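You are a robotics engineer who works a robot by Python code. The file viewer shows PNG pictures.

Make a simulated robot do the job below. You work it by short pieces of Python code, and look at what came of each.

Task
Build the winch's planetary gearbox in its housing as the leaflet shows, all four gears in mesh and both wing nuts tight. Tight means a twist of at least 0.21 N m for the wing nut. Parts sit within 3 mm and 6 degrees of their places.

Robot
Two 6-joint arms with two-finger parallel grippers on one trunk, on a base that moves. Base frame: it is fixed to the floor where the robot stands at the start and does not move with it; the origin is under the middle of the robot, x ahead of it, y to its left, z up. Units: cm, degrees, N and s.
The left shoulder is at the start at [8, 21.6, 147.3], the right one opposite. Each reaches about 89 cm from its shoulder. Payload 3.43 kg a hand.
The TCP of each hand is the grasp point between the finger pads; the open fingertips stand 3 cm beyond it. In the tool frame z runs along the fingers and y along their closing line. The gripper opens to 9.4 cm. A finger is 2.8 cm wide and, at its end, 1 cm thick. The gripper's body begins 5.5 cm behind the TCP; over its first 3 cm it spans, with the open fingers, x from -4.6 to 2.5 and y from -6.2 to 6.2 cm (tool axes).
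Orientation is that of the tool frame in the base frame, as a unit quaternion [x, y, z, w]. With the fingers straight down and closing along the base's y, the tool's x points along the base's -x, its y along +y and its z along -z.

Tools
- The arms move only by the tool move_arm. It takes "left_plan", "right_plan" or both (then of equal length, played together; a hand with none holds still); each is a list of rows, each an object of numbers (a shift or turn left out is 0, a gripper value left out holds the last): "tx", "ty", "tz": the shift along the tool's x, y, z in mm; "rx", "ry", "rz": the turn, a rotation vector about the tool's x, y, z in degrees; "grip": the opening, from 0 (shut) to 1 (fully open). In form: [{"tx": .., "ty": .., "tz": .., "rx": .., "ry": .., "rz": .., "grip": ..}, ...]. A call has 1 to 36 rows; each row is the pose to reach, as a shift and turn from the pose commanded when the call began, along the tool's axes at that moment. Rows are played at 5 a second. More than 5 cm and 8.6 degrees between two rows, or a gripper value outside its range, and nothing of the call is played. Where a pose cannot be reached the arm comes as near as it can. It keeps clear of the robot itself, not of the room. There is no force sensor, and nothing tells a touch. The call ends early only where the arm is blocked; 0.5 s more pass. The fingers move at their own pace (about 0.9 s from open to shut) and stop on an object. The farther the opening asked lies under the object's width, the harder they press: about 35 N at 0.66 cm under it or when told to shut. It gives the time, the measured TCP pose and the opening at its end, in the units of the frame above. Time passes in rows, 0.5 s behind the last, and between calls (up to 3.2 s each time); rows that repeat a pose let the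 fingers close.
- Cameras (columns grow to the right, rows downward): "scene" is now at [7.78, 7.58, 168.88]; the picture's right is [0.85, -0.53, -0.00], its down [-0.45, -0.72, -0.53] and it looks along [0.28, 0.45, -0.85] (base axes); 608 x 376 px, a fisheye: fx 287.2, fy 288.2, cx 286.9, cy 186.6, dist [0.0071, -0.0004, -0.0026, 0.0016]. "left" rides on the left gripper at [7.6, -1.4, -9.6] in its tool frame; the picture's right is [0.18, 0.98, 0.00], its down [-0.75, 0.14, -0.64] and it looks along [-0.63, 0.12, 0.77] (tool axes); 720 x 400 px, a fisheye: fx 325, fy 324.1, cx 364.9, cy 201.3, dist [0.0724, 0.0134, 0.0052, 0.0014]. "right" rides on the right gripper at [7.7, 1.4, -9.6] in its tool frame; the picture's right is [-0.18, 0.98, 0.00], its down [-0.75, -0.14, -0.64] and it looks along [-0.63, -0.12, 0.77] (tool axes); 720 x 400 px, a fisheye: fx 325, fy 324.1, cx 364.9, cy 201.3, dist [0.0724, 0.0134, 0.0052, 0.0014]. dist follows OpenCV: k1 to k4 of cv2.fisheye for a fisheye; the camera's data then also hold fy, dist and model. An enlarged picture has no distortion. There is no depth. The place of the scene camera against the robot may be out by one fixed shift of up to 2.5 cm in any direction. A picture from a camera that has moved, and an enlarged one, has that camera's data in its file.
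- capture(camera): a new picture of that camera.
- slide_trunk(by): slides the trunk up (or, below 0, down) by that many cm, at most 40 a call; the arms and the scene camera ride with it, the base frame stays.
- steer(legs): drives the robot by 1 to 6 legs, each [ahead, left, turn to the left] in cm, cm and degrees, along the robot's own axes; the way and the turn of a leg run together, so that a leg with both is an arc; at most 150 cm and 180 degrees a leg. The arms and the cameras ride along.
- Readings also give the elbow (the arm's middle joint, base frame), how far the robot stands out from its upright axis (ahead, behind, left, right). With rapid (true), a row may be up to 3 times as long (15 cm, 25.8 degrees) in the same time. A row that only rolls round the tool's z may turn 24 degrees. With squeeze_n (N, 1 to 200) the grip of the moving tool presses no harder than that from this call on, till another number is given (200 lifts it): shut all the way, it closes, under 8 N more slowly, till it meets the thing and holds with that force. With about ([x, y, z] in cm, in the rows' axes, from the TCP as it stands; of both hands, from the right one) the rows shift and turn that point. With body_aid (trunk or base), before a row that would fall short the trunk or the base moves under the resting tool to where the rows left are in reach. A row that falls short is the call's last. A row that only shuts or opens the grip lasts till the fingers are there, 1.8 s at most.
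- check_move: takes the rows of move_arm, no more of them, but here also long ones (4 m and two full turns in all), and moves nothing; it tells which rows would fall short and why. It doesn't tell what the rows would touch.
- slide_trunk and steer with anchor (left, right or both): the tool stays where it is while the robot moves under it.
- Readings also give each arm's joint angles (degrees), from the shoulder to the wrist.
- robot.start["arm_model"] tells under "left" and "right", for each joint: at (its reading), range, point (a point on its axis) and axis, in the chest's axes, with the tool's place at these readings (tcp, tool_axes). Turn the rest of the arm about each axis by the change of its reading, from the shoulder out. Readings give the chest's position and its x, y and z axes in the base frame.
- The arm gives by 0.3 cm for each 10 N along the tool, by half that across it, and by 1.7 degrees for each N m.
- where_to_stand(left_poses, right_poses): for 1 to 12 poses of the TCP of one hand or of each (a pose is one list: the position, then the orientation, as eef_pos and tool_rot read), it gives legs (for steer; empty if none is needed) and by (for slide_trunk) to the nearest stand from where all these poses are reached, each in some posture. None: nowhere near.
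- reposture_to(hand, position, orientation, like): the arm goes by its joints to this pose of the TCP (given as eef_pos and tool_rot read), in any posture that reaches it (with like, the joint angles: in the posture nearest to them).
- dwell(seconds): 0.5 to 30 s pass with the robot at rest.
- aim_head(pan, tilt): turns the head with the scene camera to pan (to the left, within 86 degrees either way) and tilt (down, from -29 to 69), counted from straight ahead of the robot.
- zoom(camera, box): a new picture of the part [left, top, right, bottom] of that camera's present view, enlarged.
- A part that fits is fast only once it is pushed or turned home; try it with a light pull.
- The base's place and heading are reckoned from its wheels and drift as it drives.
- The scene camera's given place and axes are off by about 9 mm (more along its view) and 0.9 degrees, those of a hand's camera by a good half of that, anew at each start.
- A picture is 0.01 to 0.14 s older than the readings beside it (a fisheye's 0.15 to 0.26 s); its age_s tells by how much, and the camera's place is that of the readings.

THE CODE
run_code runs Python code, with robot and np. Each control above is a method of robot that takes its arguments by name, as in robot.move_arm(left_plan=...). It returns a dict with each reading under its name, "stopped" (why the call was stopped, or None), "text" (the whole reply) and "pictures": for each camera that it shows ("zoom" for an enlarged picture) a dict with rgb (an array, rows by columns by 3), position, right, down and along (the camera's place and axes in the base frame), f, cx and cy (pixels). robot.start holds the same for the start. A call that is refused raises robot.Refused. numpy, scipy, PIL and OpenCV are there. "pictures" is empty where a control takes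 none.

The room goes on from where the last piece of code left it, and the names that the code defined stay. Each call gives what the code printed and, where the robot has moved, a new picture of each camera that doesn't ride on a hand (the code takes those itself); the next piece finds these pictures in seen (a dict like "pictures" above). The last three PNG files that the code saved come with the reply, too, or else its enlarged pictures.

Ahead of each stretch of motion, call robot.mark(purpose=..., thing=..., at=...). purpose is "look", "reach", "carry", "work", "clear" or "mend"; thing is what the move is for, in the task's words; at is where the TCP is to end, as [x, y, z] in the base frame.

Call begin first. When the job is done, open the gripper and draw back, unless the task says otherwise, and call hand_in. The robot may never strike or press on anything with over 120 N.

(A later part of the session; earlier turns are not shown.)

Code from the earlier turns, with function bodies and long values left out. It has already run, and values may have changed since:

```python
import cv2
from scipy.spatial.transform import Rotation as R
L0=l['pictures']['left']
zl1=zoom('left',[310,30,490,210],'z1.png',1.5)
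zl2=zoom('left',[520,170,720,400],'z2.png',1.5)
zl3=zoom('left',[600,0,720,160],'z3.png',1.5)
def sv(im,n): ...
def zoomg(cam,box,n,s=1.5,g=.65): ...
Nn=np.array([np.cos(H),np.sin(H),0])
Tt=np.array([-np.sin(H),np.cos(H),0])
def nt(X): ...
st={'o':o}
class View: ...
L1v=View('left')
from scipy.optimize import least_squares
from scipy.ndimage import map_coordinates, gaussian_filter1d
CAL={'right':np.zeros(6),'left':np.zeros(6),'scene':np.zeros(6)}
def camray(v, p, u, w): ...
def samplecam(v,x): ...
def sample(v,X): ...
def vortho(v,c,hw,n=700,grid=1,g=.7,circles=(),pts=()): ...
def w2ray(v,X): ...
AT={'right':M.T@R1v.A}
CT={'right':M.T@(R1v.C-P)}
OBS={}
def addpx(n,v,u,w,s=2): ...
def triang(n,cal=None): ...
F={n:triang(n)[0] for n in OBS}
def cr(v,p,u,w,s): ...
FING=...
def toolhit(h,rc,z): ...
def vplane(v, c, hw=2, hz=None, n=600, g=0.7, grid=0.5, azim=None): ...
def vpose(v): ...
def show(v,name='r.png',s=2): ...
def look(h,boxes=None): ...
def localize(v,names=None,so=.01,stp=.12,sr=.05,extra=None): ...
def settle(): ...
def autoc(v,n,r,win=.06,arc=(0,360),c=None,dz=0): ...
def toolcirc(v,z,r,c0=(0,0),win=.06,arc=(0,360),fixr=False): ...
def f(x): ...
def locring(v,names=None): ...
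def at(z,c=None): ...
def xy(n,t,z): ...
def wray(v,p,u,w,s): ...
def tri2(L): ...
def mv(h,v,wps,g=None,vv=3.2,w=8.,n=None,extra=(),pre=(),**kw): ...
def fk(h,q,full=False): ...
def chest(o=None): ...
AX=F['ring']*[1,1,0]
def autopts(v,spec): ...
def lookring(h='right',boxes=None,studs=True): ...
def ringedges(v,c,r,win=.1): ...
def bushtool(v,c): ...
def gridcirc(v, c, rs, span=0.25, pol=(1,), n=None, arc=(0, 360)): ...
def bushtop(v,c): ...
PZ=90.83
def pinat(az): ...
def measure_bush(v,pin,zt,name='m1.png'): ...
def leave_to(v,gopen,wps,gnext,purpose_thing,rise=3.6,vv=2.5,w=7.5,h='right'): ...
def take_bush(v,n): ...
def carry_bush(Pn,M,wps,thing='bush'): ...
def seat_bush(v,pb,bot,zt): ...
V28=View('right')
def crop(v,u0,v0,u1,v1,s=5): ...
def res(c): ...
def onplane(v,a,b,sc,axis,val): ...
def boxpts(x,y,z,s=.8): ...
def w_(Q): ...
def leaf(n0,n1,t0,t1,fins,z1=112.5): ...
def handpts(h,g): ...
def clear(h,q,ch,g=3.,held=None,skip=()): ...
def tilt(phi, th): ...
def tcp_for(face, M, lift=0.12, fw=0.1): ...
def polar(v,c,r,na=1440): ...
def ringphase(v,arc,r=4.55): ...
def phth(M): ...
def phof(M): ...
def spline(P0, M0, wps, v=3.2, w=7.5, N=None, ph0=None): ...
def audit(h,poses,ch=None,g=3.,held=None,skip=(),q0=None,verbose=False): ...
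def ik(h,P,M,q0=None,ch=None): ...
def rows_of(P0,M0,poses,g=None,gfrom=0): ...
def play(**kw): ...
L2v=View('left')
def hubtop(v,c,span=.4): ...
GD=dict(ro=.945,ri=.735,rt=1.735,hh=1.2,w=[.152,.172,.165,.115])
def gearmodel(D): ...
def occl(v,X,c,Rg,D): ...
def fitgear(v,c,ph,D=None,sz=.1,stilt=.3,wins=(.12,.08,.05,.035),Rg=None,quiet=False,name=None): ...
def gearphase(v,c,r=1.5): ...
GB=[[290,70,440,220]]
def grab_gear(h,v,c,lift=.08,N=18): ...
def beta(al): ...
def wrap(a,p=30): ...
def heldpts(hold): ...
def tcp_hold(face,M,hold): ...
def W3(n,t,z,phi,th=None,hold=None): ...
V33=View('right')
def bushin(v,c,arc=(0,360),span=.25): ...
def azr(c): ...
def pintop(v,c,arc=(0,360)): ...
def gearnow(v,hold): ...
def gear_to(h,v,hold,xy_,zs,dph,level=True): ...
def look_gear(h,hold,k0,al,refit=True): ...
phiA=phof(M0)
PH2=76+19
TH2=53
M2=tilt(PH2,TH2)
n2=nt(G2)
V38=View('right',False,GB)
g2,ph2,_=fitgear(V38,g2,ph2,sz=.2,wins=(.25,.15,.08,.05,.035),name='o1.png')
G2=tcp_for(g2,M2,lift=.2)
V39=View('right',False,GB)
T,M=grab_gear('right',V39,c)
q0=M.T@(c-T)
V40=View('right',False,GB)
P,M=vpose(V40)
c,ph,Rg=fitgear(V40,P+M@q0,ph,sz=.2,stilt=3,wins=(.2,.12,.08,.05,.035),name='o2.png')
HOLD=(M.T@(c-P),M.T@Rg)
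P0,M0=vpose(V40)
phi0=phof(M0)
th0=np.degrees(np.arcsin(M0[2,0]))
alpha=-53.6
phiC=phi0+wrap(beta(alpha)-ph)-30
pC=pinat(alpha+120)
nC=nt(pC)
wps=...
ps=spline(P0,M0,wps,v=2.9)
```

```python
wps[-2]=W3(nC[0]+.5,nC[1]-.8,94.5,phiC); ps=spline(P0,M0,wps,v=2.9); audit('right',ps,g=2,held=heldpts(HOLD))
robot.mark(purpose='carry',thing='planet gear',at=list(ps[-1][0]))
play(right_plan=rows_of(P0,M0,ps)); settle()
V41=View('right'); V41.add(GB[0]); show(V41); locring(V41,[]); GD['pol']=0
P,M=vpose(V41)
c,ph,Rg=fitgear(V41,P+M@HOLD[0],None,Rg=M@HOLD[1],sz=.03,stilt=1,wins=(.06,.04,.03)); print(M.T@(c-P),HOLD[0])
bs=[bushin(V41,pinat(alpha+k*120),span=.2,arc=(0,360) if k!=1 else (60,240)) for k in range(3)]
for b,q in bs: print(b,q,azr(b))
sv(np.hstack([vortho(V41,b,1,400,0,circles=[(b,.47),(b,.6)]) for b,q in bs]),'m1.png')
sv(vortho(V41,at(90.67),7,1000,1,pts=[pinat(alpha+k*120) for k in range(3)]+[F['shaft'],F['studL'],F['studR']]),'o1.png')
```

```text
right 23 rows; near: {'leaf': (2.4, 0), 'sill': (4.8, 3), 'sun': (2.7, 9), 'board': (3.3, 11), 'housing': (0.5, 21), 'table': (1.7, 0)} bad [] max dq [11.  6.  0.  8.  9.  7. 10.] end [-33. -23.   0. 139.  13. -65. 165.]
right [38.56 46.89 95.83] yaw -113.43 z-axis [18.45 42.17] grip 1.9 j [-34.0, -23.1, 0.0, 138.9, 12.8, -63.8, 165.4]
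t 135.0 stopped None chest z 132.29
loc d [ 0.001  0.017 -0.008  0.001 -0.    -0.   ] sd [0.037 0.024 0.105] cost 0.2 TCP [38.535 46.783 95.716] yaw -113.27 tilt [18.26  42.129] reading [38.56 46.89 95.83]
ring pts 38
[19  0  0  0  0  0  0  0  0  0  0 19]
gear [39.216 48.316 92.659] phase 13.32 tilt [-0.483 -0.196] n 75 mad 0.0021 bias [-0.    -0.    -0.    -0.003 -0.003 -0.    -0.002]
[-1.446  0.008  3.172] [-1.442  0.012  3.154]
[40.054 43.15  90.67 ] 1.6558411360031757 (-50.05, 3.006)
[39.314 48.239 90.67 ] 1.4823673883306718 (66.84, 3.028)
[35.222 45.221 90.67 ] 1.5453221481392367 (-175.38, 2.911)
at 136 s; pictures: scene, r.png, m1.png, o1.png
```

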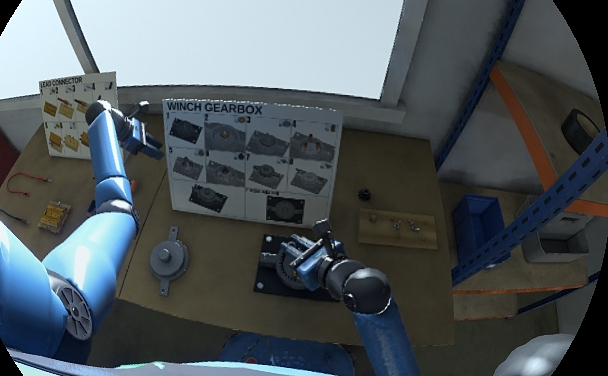

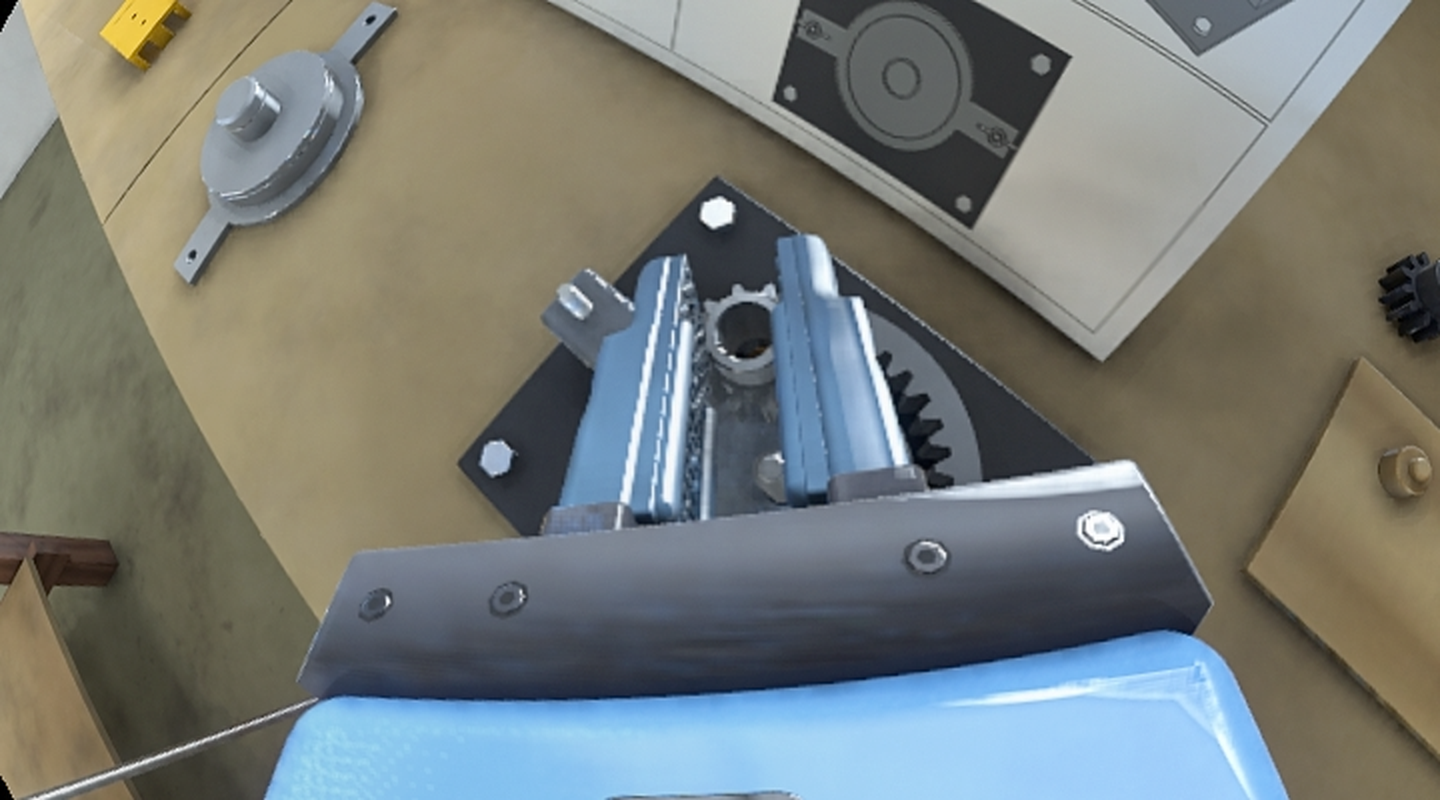

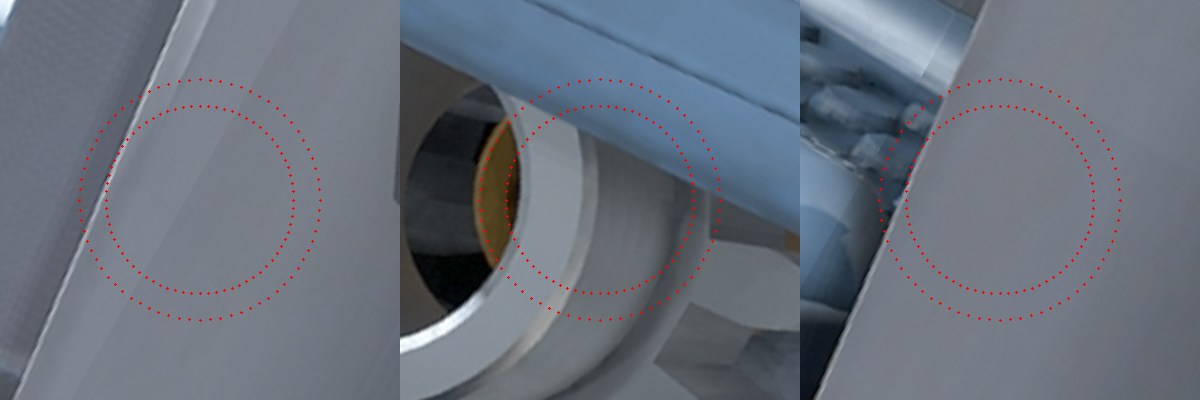

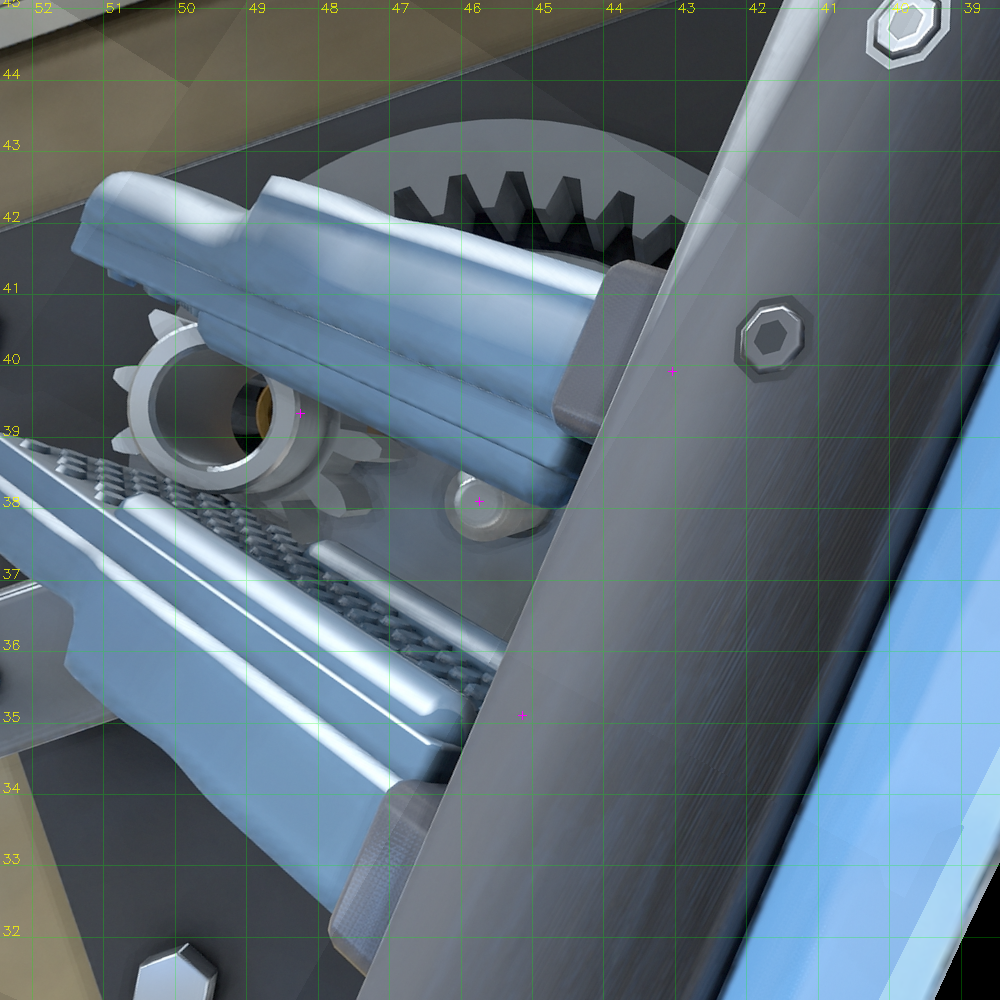

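```python
def gridshape(v,c,pts,nrm,span=.3,pol=0):
    c=np.array(c,float); hw=abs(pts).max()+span+.05; s=.005; n=int(2*hw/s)
    jj,ii=np.meshgrid(np.arange(n),np.arange(n))
    X=np.stack([c[0]-hw+ii*s,c[1]-hw+jj*s,np.full((n,n),c[2])],-1)
    I=np.sqrt(sample(v,X).mean(2).clip(0)); I=cv2.GaussianBlur(I,(0,0),2); gx,gy=np.gradient(I)
    d=np.arange(-span,span,.005); DX,DY=np.meshgrid(d,d,indexing='ij')
    i=(hw+DX[...,None]+pts[:,0])/s; j=(hw+DY[...,None]+pts[:,1])/s
    g=map_coordinates(gx,[i,j],order=1)*nrm[:,0]+map_coordinates(gy,[i,j],order=1)*nrm[:,1]
    S=np.sqrt(abs(g) if pol==0 else np.clip(pol*g,0,None)).mean(-1); k=np.unravel_index(S.argmax(),S.shape)
    return c+[DX[k],DY[k],0],float(S.max()/np.median(S))
HN=np.array([[np.cos(a),np.sin(a)] for a in np.radians(18.7+60*np.arange(6)) for u in range(7)])
HP=np.array([.575*np.array([np.cos(a),np.sin(a)])+u*np.array([-np.sin(a),np.cos(a)]) for a in np.radians(18.7+60*np.arange(6)) for u in np.linspace(-.26,.26,7)])
def feats(v,names,span=.3,name='m1.png'):
    ims=[]
    for n in names:
        if n.startswith('bolt'): c,q=gridshape(v,F[n],HP,HN,span,-1); r_=.575
        else: r_=.2 if n.startswith('stud') else .3; c,q=gridcirc(v,F[n],[r_],span,pol=(0,))
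        OBS[n][v]=w2ray(v,c); print(' ',n,c-F[n],round(q,2)); ims.append(vortho(v,c,1,300,0,circles=[(c,r_)]))
    sv(np.hstack(ims),name)
feats(V41,['boltB','boltD','studL','shaft'])
feats(V33,['boltB','boltD','studL','shaft'],name='m2.png')
locring(V41,['boltB','boltD','studL'])
print(bushin(V41,pC,span=.2,arc=(60,120))); print(gearnow(V41,HOLD)[:2])
```

```text
boltB [-0.01  0.04  0.  ] 6.75
  boltD [ 0.025 -0.025  0.   ] 5.93
  studL [-0.025  0.     0.   ] 3.5
  shaft [-0.035  0.015  0.   ] 2.93
  boltB [0.005 0.055 0.   ] 5.8
  boltD [ 0.065 -0.03   0.   ] 6.12
  studL [-0.015  0.     0.   ] 4.19
  shaft [-0.015  0.     0.   ] 3.25
loc d [ 0.022  0.015  0.003 -0.027  0.078 -0.08 ] sd [0.017 0.019 0.016] cost 9.5 TCP [38.545 46.775 95.725] yaw -113.35 tilt [18.272 42.086] reading [38.56 46.89 95.83]
ring pts 37
[19  0  0  0  0  0  0  0  0  0  0 18]
(array([39.314, 48.229, 90.67 ]), 1.8788045529872073)
(array([39.222, 48.292, 92.681]), np.float64(13.410688545786218))
at 136 s; pictures: m1.png, m2.png
```

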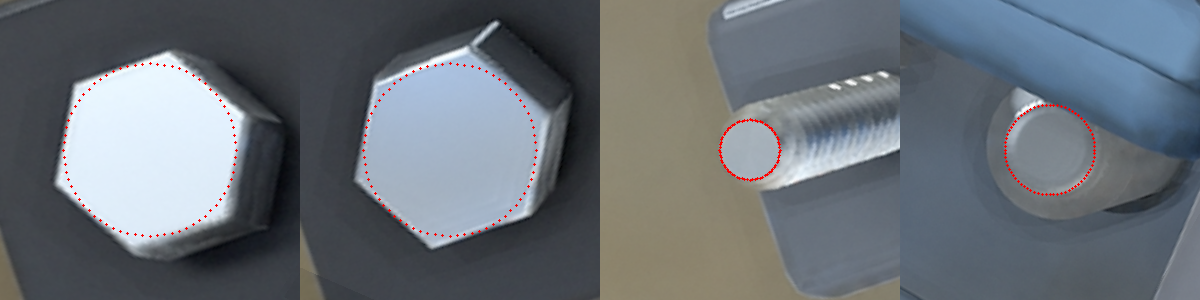

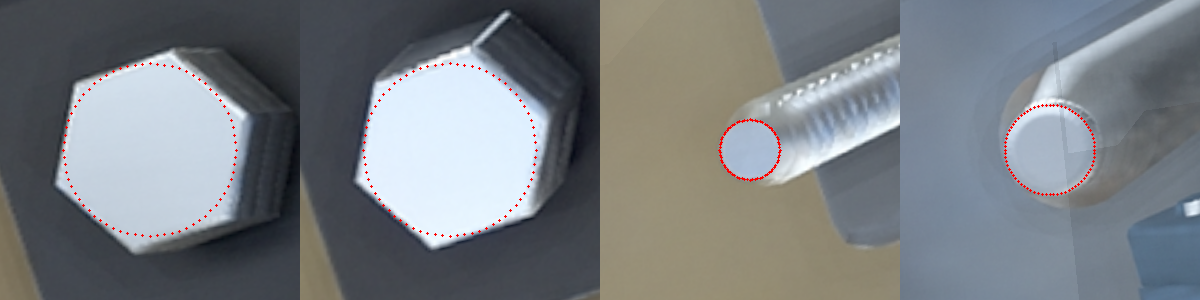

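```python
e1=np.array([np.cos(np.radians(18.72)),np.sin(np.radians(18.72)),0]); e2=np.array([-e1[1],e1[0],0])
for n,a,b in [('boltA',6,-8.5),('boltB',6,8.5),('boltC',-6,-8.5),('boltD',-6,8.5)]:
    X=AX+a*e1+b*e2+[0,0,86.985]; print(n,X-F[n]); F[n]=X
for n,b in [('studR',-8.2),('studL',8.2)]: X=AX+b*e2+[0,0,91.376]; print(n,X-F[n]); F[n]=X
locring(V33,['boltB','boltD','studL','shaft']); locring(V41,['boltB','boltD','studL','shaft'])
b,q=bushin(V41,pC,span=.2,arc=(60,120)); c,ph,Rg=gearnow(V41,HOLD); print(b,azr(b),c,ph)
tC=pinat(66.6); print(tC)
LB=[[250,130,390,270],[400,130,540,270],[300,110,430,240],[310,70,410,170],[200,180,300,280],[240,110,340,210]]
def look2(h,hold,boxes,names):
    v=View(h,False,boxes); feats(v,names); locring(v,names)
    c,ph,Rg=gearnow(v,hold); print('held',c,azr(c),'bottom %.2f'%(c[2]-1.5),'phase %.2f'%ph,'beta there %.2f'%beta(azr(c)[0]),'tilt',np.degrees(Rg[:2,2]))
    c2,ph2,Rg2=fitgear(v,c,None,Rg=Rg,sz=.03,stilt=1,wins=(.06,.04,.03),quiet=True); print(' refit shift',c2-c,'dphase %.2f'%wrap(ph2-ph),'tilt',np.degrees(Rg2[:2,2]))
    sv(vortho(v,at(89.79,c),3,800,0),'o1.png'); return v
gear_to('right',V41,HOLD,tC,[91.05,90.85],wrap(beta(66.6)-ph)); settle()
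V42=look2('right',HOLD,LB,['boltB','boltD','studL','shaft']); print('err',(tC-gearnow(V42,HOLD)[0])[:2])
```

```text
boltA [-0.009  0.017 -0.011]
boltB [-0.004  0.024  0.001]
boltC [0.009 0.018 0.012]
boltD [-0.004  0.038 -0.125]
studR [ 0.002 -0.005  0.003]
studL [-0.002  0.003 -0.002]
loc d [-0.041 -0.069 -0.029 -0.059  0.064 -0.003] sd [0.014 0.014 0.009] cost 6.9 TCP [40.124 41.37  95.94 ] yaw -73.95 tilt [-11.729  40.936] reading [40.01 41.42 95.94]
ring pts 172
[20 20 20 19 20 20 20 13  0  6  0 14]
loc d [ 0.031  0.012 -0.044  0.035  0.057 -0.027] sd [0.015 0.015 0.014] cost 5.2 TCP [38.556 46.785 95.682] yaw -113.29 tilt [18.245 42.141] reading [38.56 46.89 95.83]
ring pts 37
[19  0  0  0  0  0  0  0  0  0  0 18]
[39.329 48.229 90.67 ] (66.5, 3.025) [39.233 48.306 92.64 ] 13.46384012755869
[39.315 48.208 90.83 ]
right [38.67 46.61 95.41] yaw -113.69 z-axis [18.24 41.9 ] grip 1.9 j [-33.9, -23.3, 0.0, 138.6, 12.6, -63.8, 165.9]
t 136.2 stopped None chest z 132.29
  boltB [0.05 0.05 0.  ] 6.66
  boltD [0.025 0.025 0.   ] 5.37
  studL [0.035 0.03  0.   ] 3.65
  shaft [0.025 0.035 0.   ] 2.68
loc d [-0.026 -0.025 -0.024 -0.001  0.033 -0.002] sd [0.015 0.015 0.014] cost 2.6 TCP [38.576 46.638 95.361] yaw -113.79 tilt [18.317 41.867] reading [38.67 46.62 95.41]
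ring pts 42
[20  1  2  0  0  0  0  0  0  0  0 19]
held [39.241 48.144 92.308] (67.44, 2.912) bottom 90.81 phase 12.97 beta there 11.28 tilt [ 0.012 -0.011]
 refit shift [ 0.002  0.005 -0.009] dphase -0.15 tilt [0.003 0.017]
err [0.074 0.064]
at 137 s; pictures: scene, m1.png, o1.png
```

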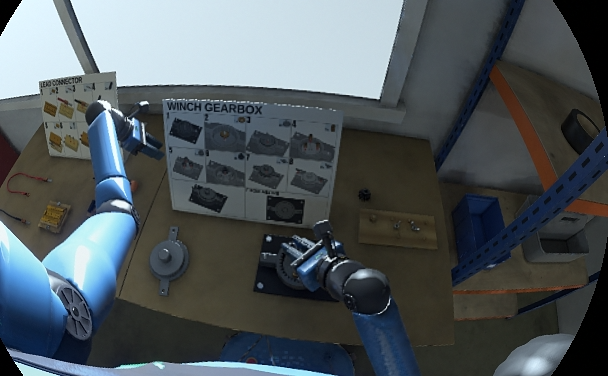

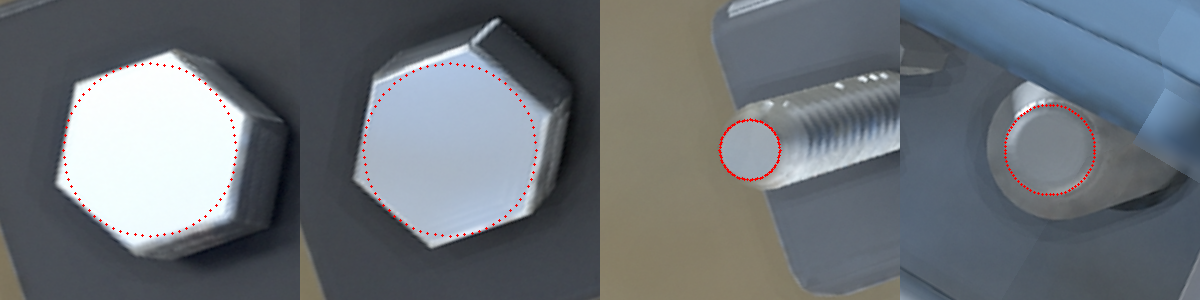

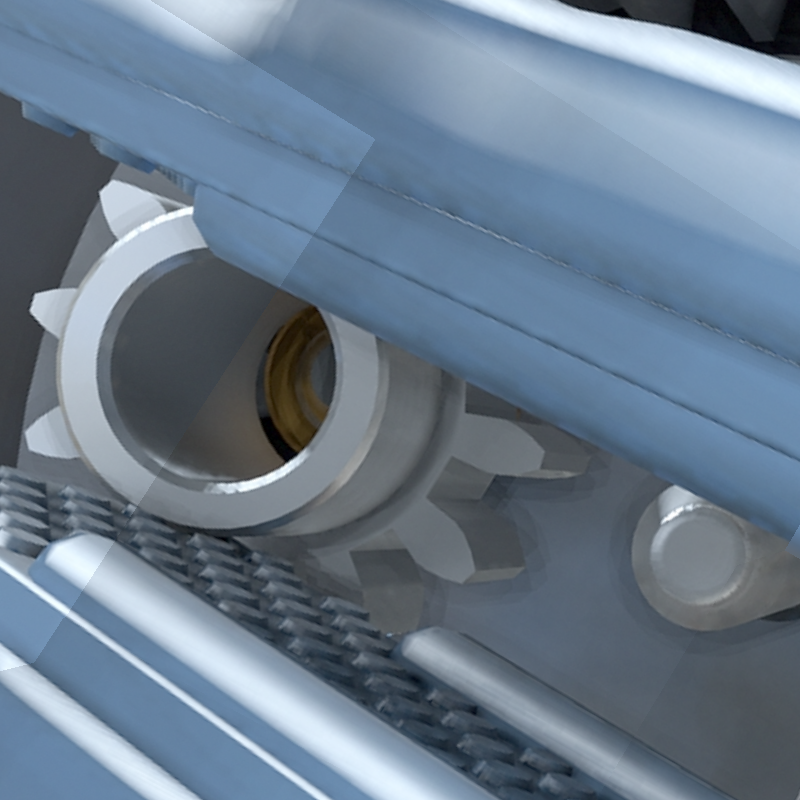

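```python
gear_to('right',V42,HOLD,tC+[.01,.02,0],[90.8,90.7,90.45,90.1],0.,level=False); settle()
V43=look2('right',HOLD,LB,['boltB','boltD','studL','shaft'])
```

```text
right [38.77 46.88 94.82] yaw -113.90 z-axis [18.44 41.82] grip 1.9 j [-33.8, -23.3, 0.0, 137.3, 12.8, -62.5, 165.5]
t 137.9 stopped None chest z 132.29
  boltB [-0.03  0.05  0.  ] 6.72
  boltD [-0.05   0.045  0.   ] 5.06
  studL [-0.045  0.04   0.   ] 3.58
  shaft [-0.07  0.05  0.  ] 2.61
loc d [ 0.065 -0.043 -0.006  0.002  0.035  0.04 ] sd [0.014 0.015 0.013] cost 3.7 TCP [38.704 46.779 94.666] yaw -113.82 tilt [18.354 41.825] reading [38.77 46.88 94.83]
ring pts 46
[20  4  4  0  0  0  0  0  0  0  0 18]
held [39.371 48.281 91.612] (66.18, 3.089) bottom 90.11 phase 12.94 beta there 13.80 tilt [-0.014  0.043]
 refit shift [ 0.007  0.001 -0.005] dphase -0.22 tilt [-0.033  0.135]
at 138 s; pictures: scene, m1.png, o1.png
```

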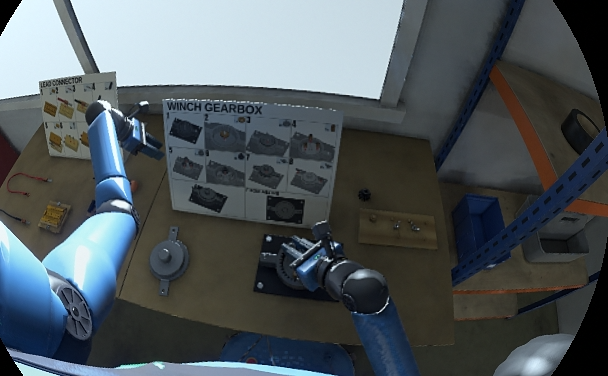

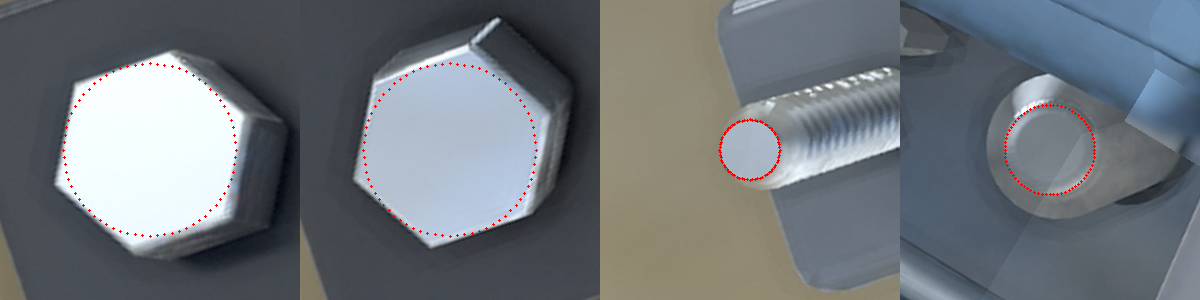

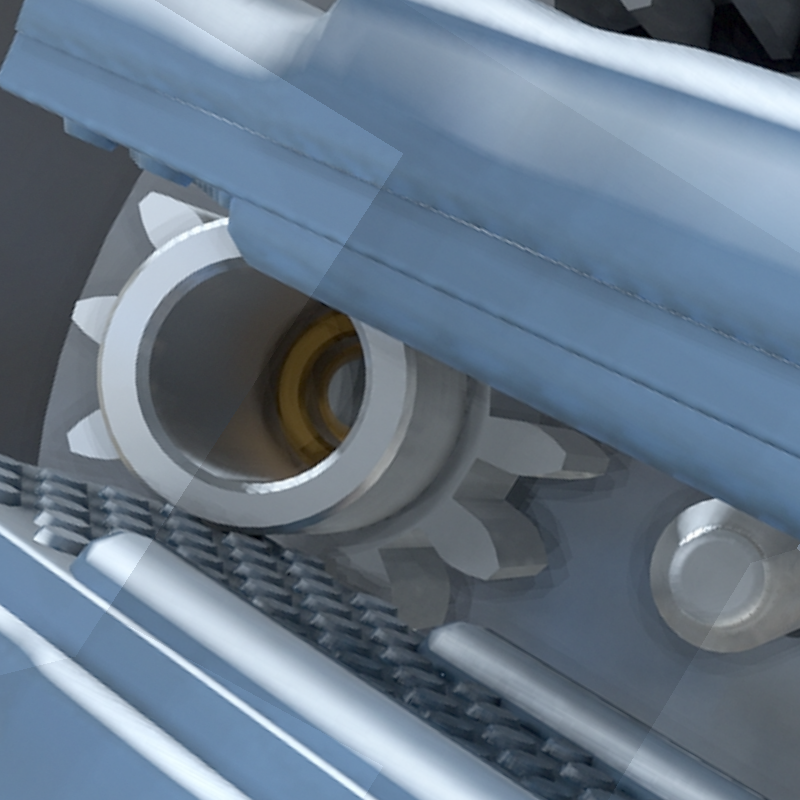

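```python
gear_to('right',V43,HOLD,AX+(pinat(66.3)-at(PZ))*2.99/3,[90.05,89.75,89.4],0.8,level=False); settle()
V44=look2('right',HOLD,LB,['boltB','boltD','studL','shaft'])
```

```text
right [38.77 46.71 93.99] yaw -113.43 z-axis [18.06 41.91] grip 1.9 j [-33.4, -23.9, 0.0, 136.4, 13.9, -61.3, 164.1]
t 139.4 stopped None chest z 132.29
  boltB [0.08 0.13 0.  ] 6.75
  boltD [0.02 0.12 0.  ] 5.08
  studL [0.04  0.115 0.   ] 3.1
  shaft [0.035 0.095 0.   ] 2.62
loc d [-0.037 -0.075 -0.044 -0.037  0.021  0.048] sd [0.014 0.014 0.011] cost 4.7 TCP [38.637 46.658 93.968] yaw -113.34 tilt [17.98  41.982] reading [38.78 46.73 93.99]
ring pts 73
[20  5 11  0 18  0  0  0  0  0  0 19]
held [39.289 48.166 90.913] (66.73, 2.951) bottom 89.41 phase 13.42 beta there 12.70 tilt [0.014 0.04 ]
 refit shift [ 0.007 -0.001 -0.002] dphase -0.23 tilt [-0.012  0.121]
at 140 s; pictures: scene, m1.png, o1.png
```

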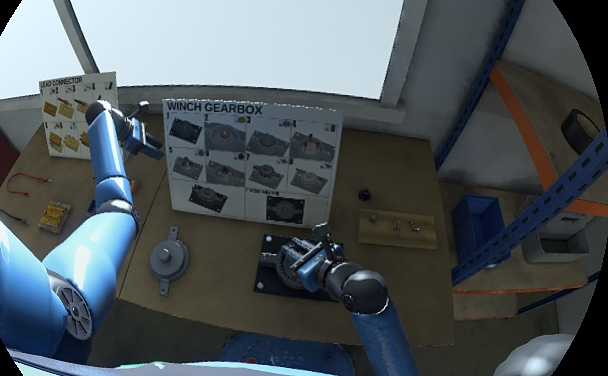

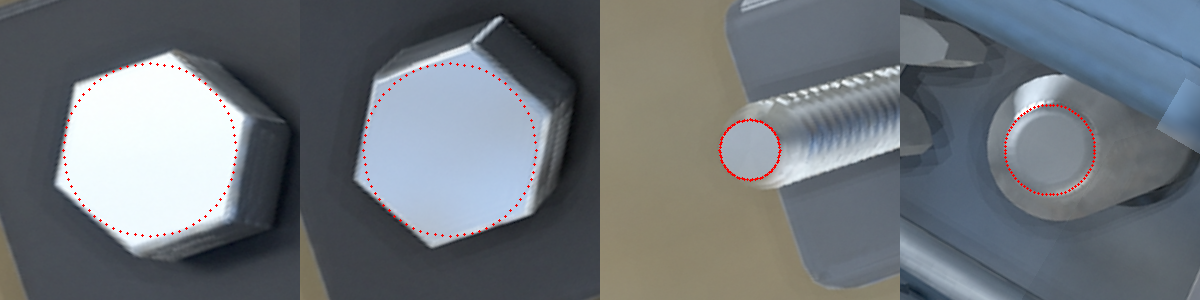

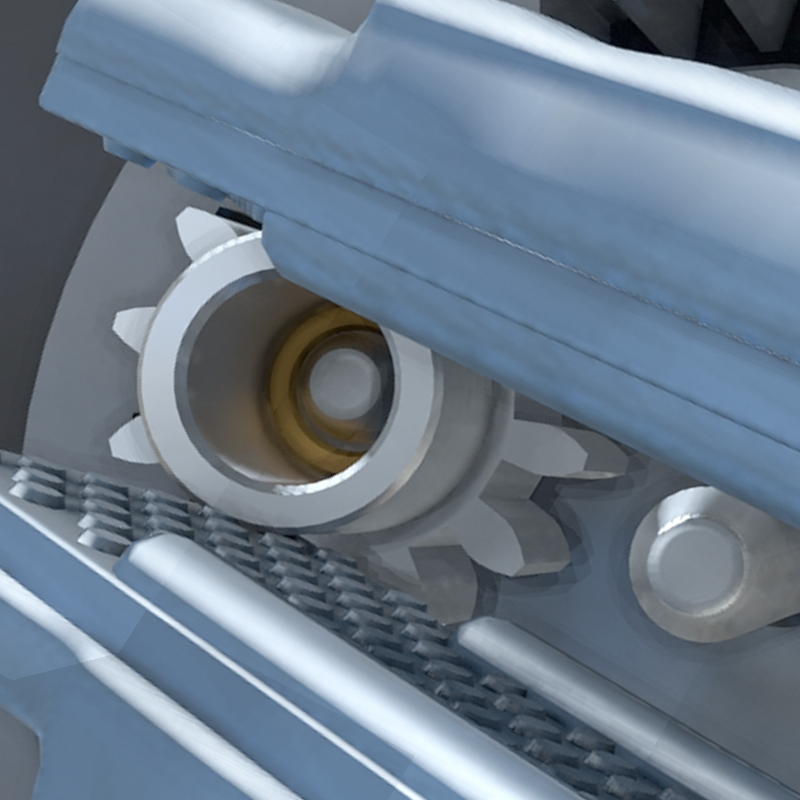

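```python
gear_to('right',V44,HOLD,AX+(pinat(66.6)-at(PZ))*2.99/3,[89.0,88.6,88.25],0.,level=False); settle()
V45=look2('right',HOLD,LB,['boltB','boltD','studL','shaft'])
sv(np.hstack([crop(L1v,240,105,300,215,8),crop(L1v,440,135,500,245,8)]),'z1.png')
sv(np.hstack([crop(L2v,305,115,365,225,8),crop(L2v,385,125,445,235,8)]),'z2.png')
```

```text
right [38.7  46.73 92.83] yaw -113.36 z-axis [18.05 42.04] grip 1.9 j [-33.2, -24.5, 0.0, 134.6, 14.3, -58.9, 163.3]
t 140.8 stopped None chest z 132.3
  boltB [-0.07  0.01  0.  ] 7.32
  boltD [-0.085 -0.015  0.   ] 5.06
  studL [-0.085 -0.02   0.   ] 3.93
  shaft [-0.08 -0.01  0.  ] 2.39
loc d [ 0.077  0.022  0.003 -0.034  0.023 -0.038] sd [0.013 0.013 0.009] cost 4.4 TCP [38.665 46.61  92.852] yaw -113.30 tilt [18.03  42.068] reading [38.69 46.73 92.82]
ring pts 95
[19  6 10 12 20  6  0  0  0  0  2 20]
held [39.324 48.125 89.803] (65.79, 2.927) bottom 88.30 phase 13.46 beta there 14.58 tilt [-0.115 -0.084]
 refit shift [ 0.008 -0.001 -0.   ] dphase -0.18 tilt [-0.07  0.13]
at 141 s; pictures: scene, o1.png, z1.png, z2.png
```

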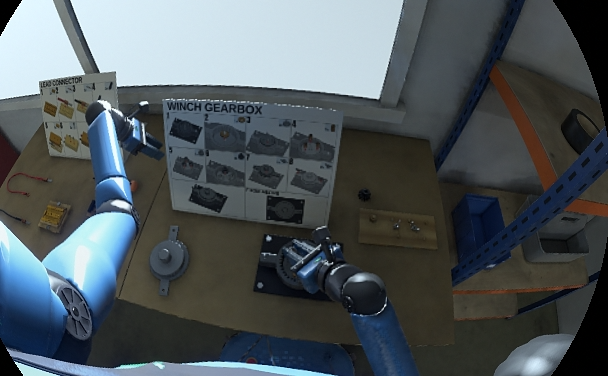

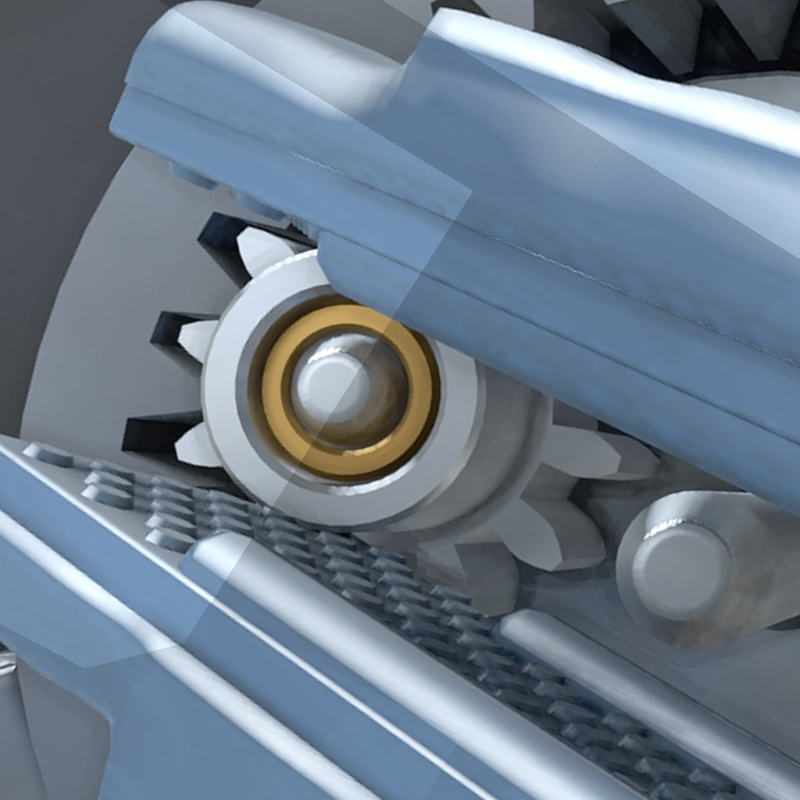

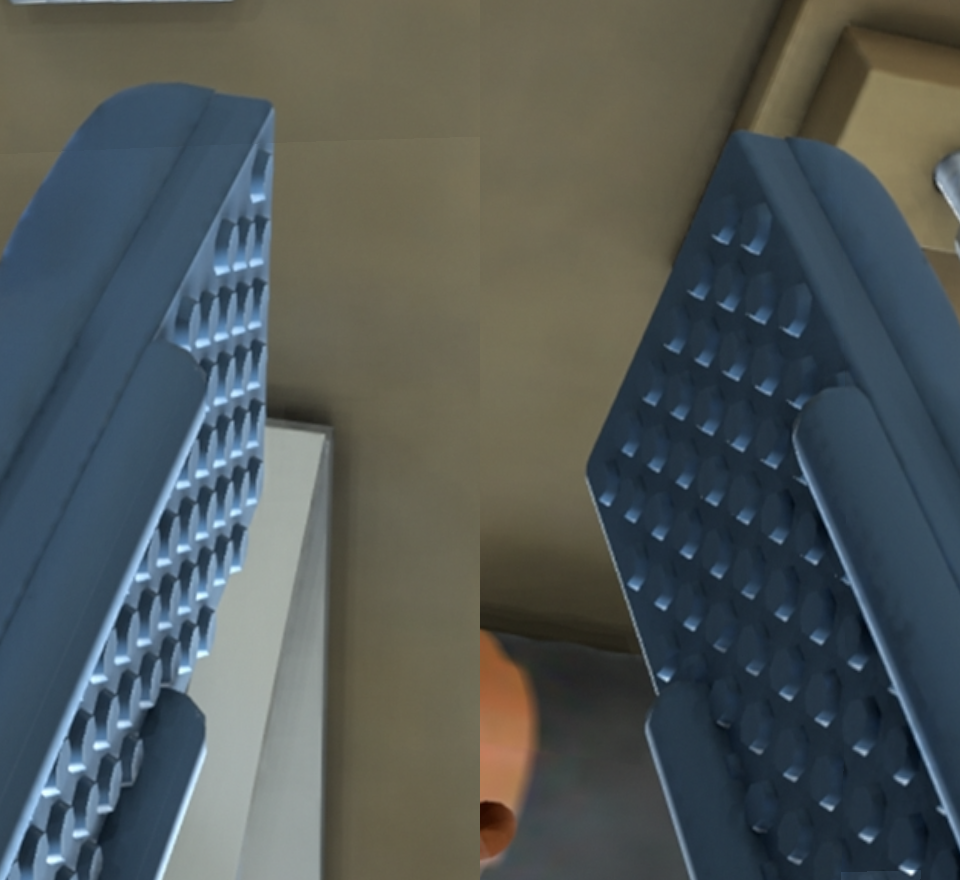

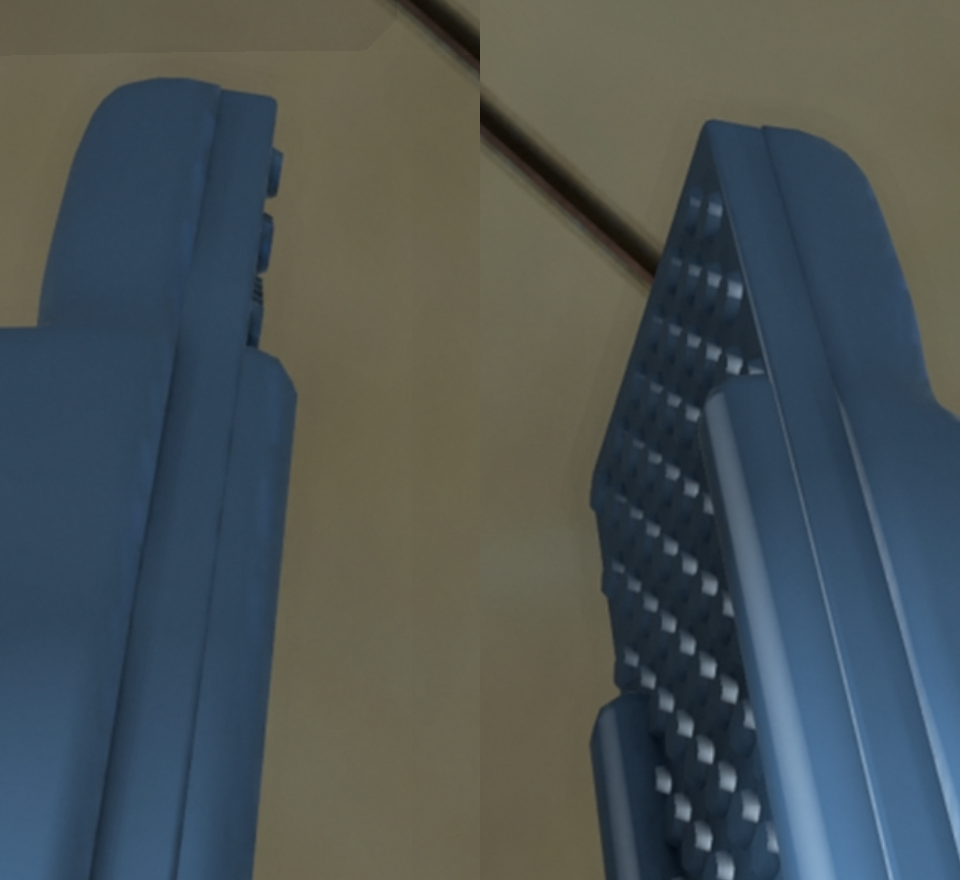

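```python
def crr(v,u0,v0,u,w,s): return camray(v,v.p,u0+u/s,v0+w/s)
FING['left']=[(crr(L1v,240,105,275,101,8),1,-1,9.40),(crr(L1v,240,105,266,500,8),-1,-1,9.40),(crr(L1v,440,135,738-480,130,8),1,1,9.40),(crr(L1v,440,135,585-480,469,8),-1,1,9.40),
  (crr(L2v,305,115,277,97,8),1,-1,3.32),(crr(L2v,385,125,707-480,119,8),1,1,3.32),(crr(L2v,385,125,589-480,485,8),-1,1,3.32)]
AT0=np.array([[.1846,-.7541,-.6303],[.9828,.1418,.1182],[0,-.6412,.7673]]); u_,_,vt=np.linalg.svd(AT0); AT['left']=u_@vt
CT['left']=np.array([7.62,-1.4,-9.66])
L0v=View.__new__(View); L0v.h='left'; L0v.p=L0; L0v.tiles=[zl1,zl2,zl3]; A=np.stack([L0['right'],L0['down'],L0['along']],1); u_,_,vt=np.linalg.svd(A); L0v.A=u_@vt; L0v.C=L0['position'].copy(); L0v.t=0; L0v.grip=9.4
L0v.tcp=(np.array(robot.start['left_eef_pos']),R.from_quat(robot.start['left_tool_rot']).as_matrix())
for v in (L0v,L1v,L2v): P,M=v.tcp; print(M.T@(v.C-P))
for n,a in [('boltA',(619,378)),('boltC',(544,121)),('boltD',(1012,63)),('studR',(571,317)),('studL',(1038,266)),('shaft',(810,308))]: addpx(n,L0v,*a)
addpx('boltB',L1v,29,187)
F['leafBL']=xy(61.3,66.95,86.32); addpx('leafBL',L1v,560,317); addpx('leafBL',L2v,1184,404)
F['plateBL']=xy(80.42,66.9,86.14); addpx('plateBL',L2v,842,34)
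addpx('lug1',L1v,506,183); addpx('lug1',L2v,1278,453); F['lug1']=triang('lug1')[0]
SCR={'left':[cr(L1v,L1v.p,a,b,2) for a,b in [(440,544),(602,567),(974,602),(1093,606)]],'right':[cr(V28,V28.p,a,b,2) for a,b in [(376,604),(508,598),(926,558),(1100,530)]]}
def toolx(h,rc,x):
    c=CAL[h]; Ct=CT[h]+AT[h]@c[:3]; At=AT[h]@R.from_rotvec(c[3:],degrees=True).as_matrix(); d=At@rc; return Ct+d*(x-Ct[0])/d[0]
SP=np.array([toolx('right',r_,2.5) for r_ in SCR['right']]); print(SP)
LV={L0v:([2,2,.1],[.06,.06,1.5]),L1v:([.09]*3,[.06]*3),L2v:([.09]*3,[.06]*3)}
FREE={'lug1':5,'leafBL':.1,'plateBL':.12}
SO={L0v:.02}
def bundleL(verbose=True):
    views=list(LV); names=[n for n in OBS if any(v in OBS[n] for v in views)]; fr=[n for n in names if n in FREE]; nv=len(views)
    for v in views:
        if not hasattr(v,'A0'): v.A0=v.A.copy(); v.C0=v.C.copy()
    def res(x):
        c=x[:6]; dv=x[7:7+6*nv].reshape(-1,6); dX=dict(zip(fr,x[7+6*nv:].reshape(-1,3))); Rc=R.from_rotvec(c[3:],degrees=True).as_matrix(); r=[c/.35]
        for v,d in zip(views,dv):
            A=R.from_rotvec(d[3:],degrees=True).as_matrix()@v.A0; C=v.C0+d[:3]+A@c[:3]; A=A@Rc; r+=[d[:3]/LV[v][0],d[3:]/LV[v][1]]
            for n in names:
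                if v in OBS[n]: r.append(np.cross((F[n]+dX.get(n,0)-C)@A,OBS[n][v])/(SO.get(v,.012) if n not in ('leafBL','plateBL','lug1') and v is not L1v else .04))
        r+=[dX[n]/FREE[n] for n in fr]
        Ct=CT['left']+AT['left']@c[:3]; At=AT['left']@Rc
        for rc,sx,sy,g in FING['left']: r.append(np.cross((np.array([sx*1.39,sy*(g/2+.055),3.])-Ct)@At,rc)/.025)
        for rc,rr in zip(SCR['left'],SCR['right']): r.append(np.cross((toolx('right',rr,2.5+x[6])-Ct)@At,rc)/.02)
        return np.concatenate(r+[[x[6]/.3]])
    s=least_squares(res,np.r_[CAL['left'],np.zeros(1+6*nv+3*len(fr))]); x=s.x; sd=np.sqrt(np.diag(np.linalg.inv(s.jac.T@s.jac))); CAL['left']=x[:6].copy()
    print('cost %.1f'%s.cost,'cal',x[:6],'sd',sd[:6],'dx',x[6])
    for v,d in zip(views,x[7:7+6*nv].reshape(-1,6)): v.A=R.from_rotvec(d[3:],degrees=True).as_matrix()@v.A0; v.C=v.C0+d[:3]; print(' view',v.t,d)
    if verbose:
        for rc,sx,sy,g in FING['left']: print('  finger',g,toolhit('left',rc,3))
bundleL()
feats(L0v,['boltA','boltC','boltD','studR','studL','shaft'],span=.15); bundleL()
```

```text
[ 7.603 -1.245 -9.88 ]
[ 7.444 -1.414 -9.684]
[ 7.499 -1.478 -9.596]
[[ 2.5   -3.857 -6.397]
 [ 2.5   -2.119 -6.385]
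 [ 2.5    2.143 -6.394]
 [ 2.5    3.898 -6.396]]
cost 32.5 cal [-0.361 -0.051 -0.976  0.116  0.063  0.151] sd [0.035 0.02  0.019 0.083 0.118 0.078] dx -0.09066119564516864
 view 0 [-0.102 -0.666 -0.049  0.034  0.032  0.105]
 view 6.5 [-0.088 -0.104  0.067 -0.054 -0.    -0.013]
 view 104.6 [-0.176 -0.044  0.088 -0.019  0.041 -0.003]
  finger 9.4 [ 1.4   -4.763  3.   ]
  finger 9.4 [-1.387 -4.75   3.   ]
  finger 9.4 [1.367 4.781 3.   ]
  finger 9.4 [-1.349  4.745  3.   ]
  finger 3.32 [ 1.393 -1.744  3.   ]
  finger 3.32 [1.373 1.743 3.   ]
  finger 3.32 [-1.378  1.716  3.   ]
  boltA [0.125 0.055 0.   ] 2.35
  boltC [ 0.045 -0.02   0.   ] 1.26
  boltD [0.005 0.005 0.   ] 1.29
  studR [0.08  0.145 0.   ] 1.25
  studL [0.04 0.06 0.  ] 1.32
  shaft [0.12  0.065 0.   ] 2.49
cost 41.0 cal [-0.375 -0.068 -0.981  0.041  0.109  0.165] sd [0.035 0.02  0.019 0.083 0.118 0.078] dx -0.10691632805758962
 view 0 [-0.179 -0.686 -0.103  0.047  0.006 -0.129]
 view 6.5 [-0.101 -0.119  0.08  -0.061 -0.    -0.016]
 view 104.6 [-0.166 -0.048  0.084 -0.019  0.039 -0.002]
  finger 9.4 [ 1.398 -4.764  3.   ]
  finger 9.4 [-1.391 -4.751  3.   ]
  finger 9.4 [1.363 4.782 3.   ]
  finger 9.4 [-1.356  4.749  3.   ]
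  finger 3.32 [ 1.39  -1.746  3.   ]
  finger 3.32 [1.37  1.742 3.   ]
  finger 3.32 [-1.384  1.717  3.   ]
at 141 s; pictures: m1.png
```

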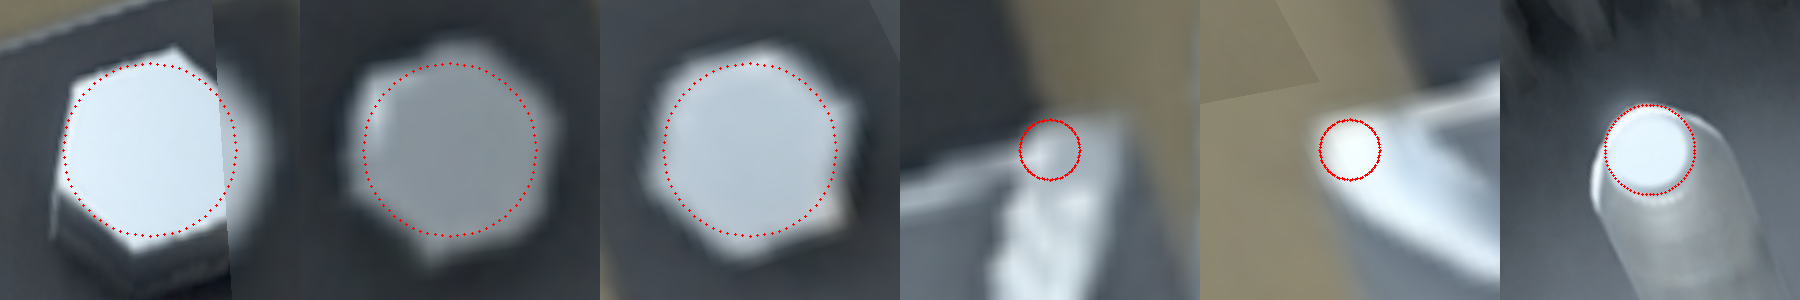

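```python
SO[L0v]=.06; bundleL(False)
PR,MR=vpose(V45); phr=phof(MR); PL,ML=vpose(L2v)
M3=tilt(-60+19,50); G3=tcp_for(at(87.4,F['p3']),M3)
wR=[(PR+[0,0,3.2],phr,th0),(PR+[0,0,4.6]-3.5*Tt+1*Nn,phr+2,th0),(xy(60,18,96.5),75,47),(xy(69,12.5,95.5),80,42)]
wL=[(xy(82,71,94.2),319,43),(G3+[0,0,2.8]+1.5*Tt,319,50)]
pr=spline(PR,MR,wR,v=2.8); pl=spline(PL,ML,wL,N=len(pr)); audit('right',pr,g=2.6); audit('left',pl,g=3.3)
rr=rows_of(PR,MR,pr,3.0/9.4,4); rl=rows_of(PL,ML,pl)
print(robot.check_move(right_plan=rr,left_plan=rl)['text'])
robot.mark(purpose='clear',thing='planet gear',at=list(pr[-1][0]))
robot.move_arm(right_plan=[dict(grip=2.6/9.4)])
robot.mark(purpose='reach',thing='planet gear',at=list(G3))
play(right_plan=rr,left_plan=rl); settle()
L3v=View('left'); L3v.add([290,80,440,230]); show(L3v,'l.png'); V46=View('right'); show(V46)
GD['pol']=1
c,q=hubtop(L3v,at(88.6,F['p3']),span=.7); print(c,q); c0=c-[0,0,1.2]
g3,ph3,_=fitgear(L3v,c0,gearphase(L3v,c0),sz=.2,wins=(.2,.12,.08,.05,.035),name='o1.png')
```

```text
cost 21.5 cal [-0.324 -0.058 -0.979  0.074 -0.061  0.114] sd [0.04  0.022 0.02  0.093 0.135 0.081] dx -0.05533713905285274
 view 0 [-0.193 -0.647 -0.073  0.008  0.006 -0.124]
 view 6.5 [-0.09  -0.076  0.026 -0.04   0.007 -0.009]
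 view 104.6 [-0.18  -0.051  0.096 -0.021  0.042 -0.004]
right 12 rows; near: {'sun': (3.8, 11), 'board': (3.9, 11), 'housing': (1.1, 0), 'table': (4.0, 7)} bad [] max dq [11.  5.  0.  5. 10.  6. 10.] end [  12.   10.    0.  111.   41. -103.  123.]
left 12 rows; near: {'leaf': (4.4, 11), 'table': (4.4, 0)} bad [] max dq [1. 1. 0. 2. 3. 1. 0.] end [ 29.  40.   0.  55.  50. -92.  96.]
every row is in reach
left [58.26 89.9  93.34] yaw 138.80 z-axis [ 32.71 -28.74] grip 3.34 j [28.9, 40.6, 0.0, 55.2, 49.6, -92.4, 95.7]
right [61.15 34.54 95.4 ] yaw -99.93 z-axis [ 6.47 37.58] grip 3.01 j [11.4, 10.1, 0.0, 111.4, 41.0, -103.2, 123.1]
t 145.0 stopped None chest z 132.29
[59.989 87.789 88.6  ] 7.13953269570767
gear [59.99  87.797 87.424] phase 25.21 tilt [-0.134 -0.116] n 184 mad 0.0016 bias [ 0.001  0.001 -0.001 -0.     0.001  0.001  0.001]
at 145 s; pictures: scene, l.png, r.png, o1.png
```

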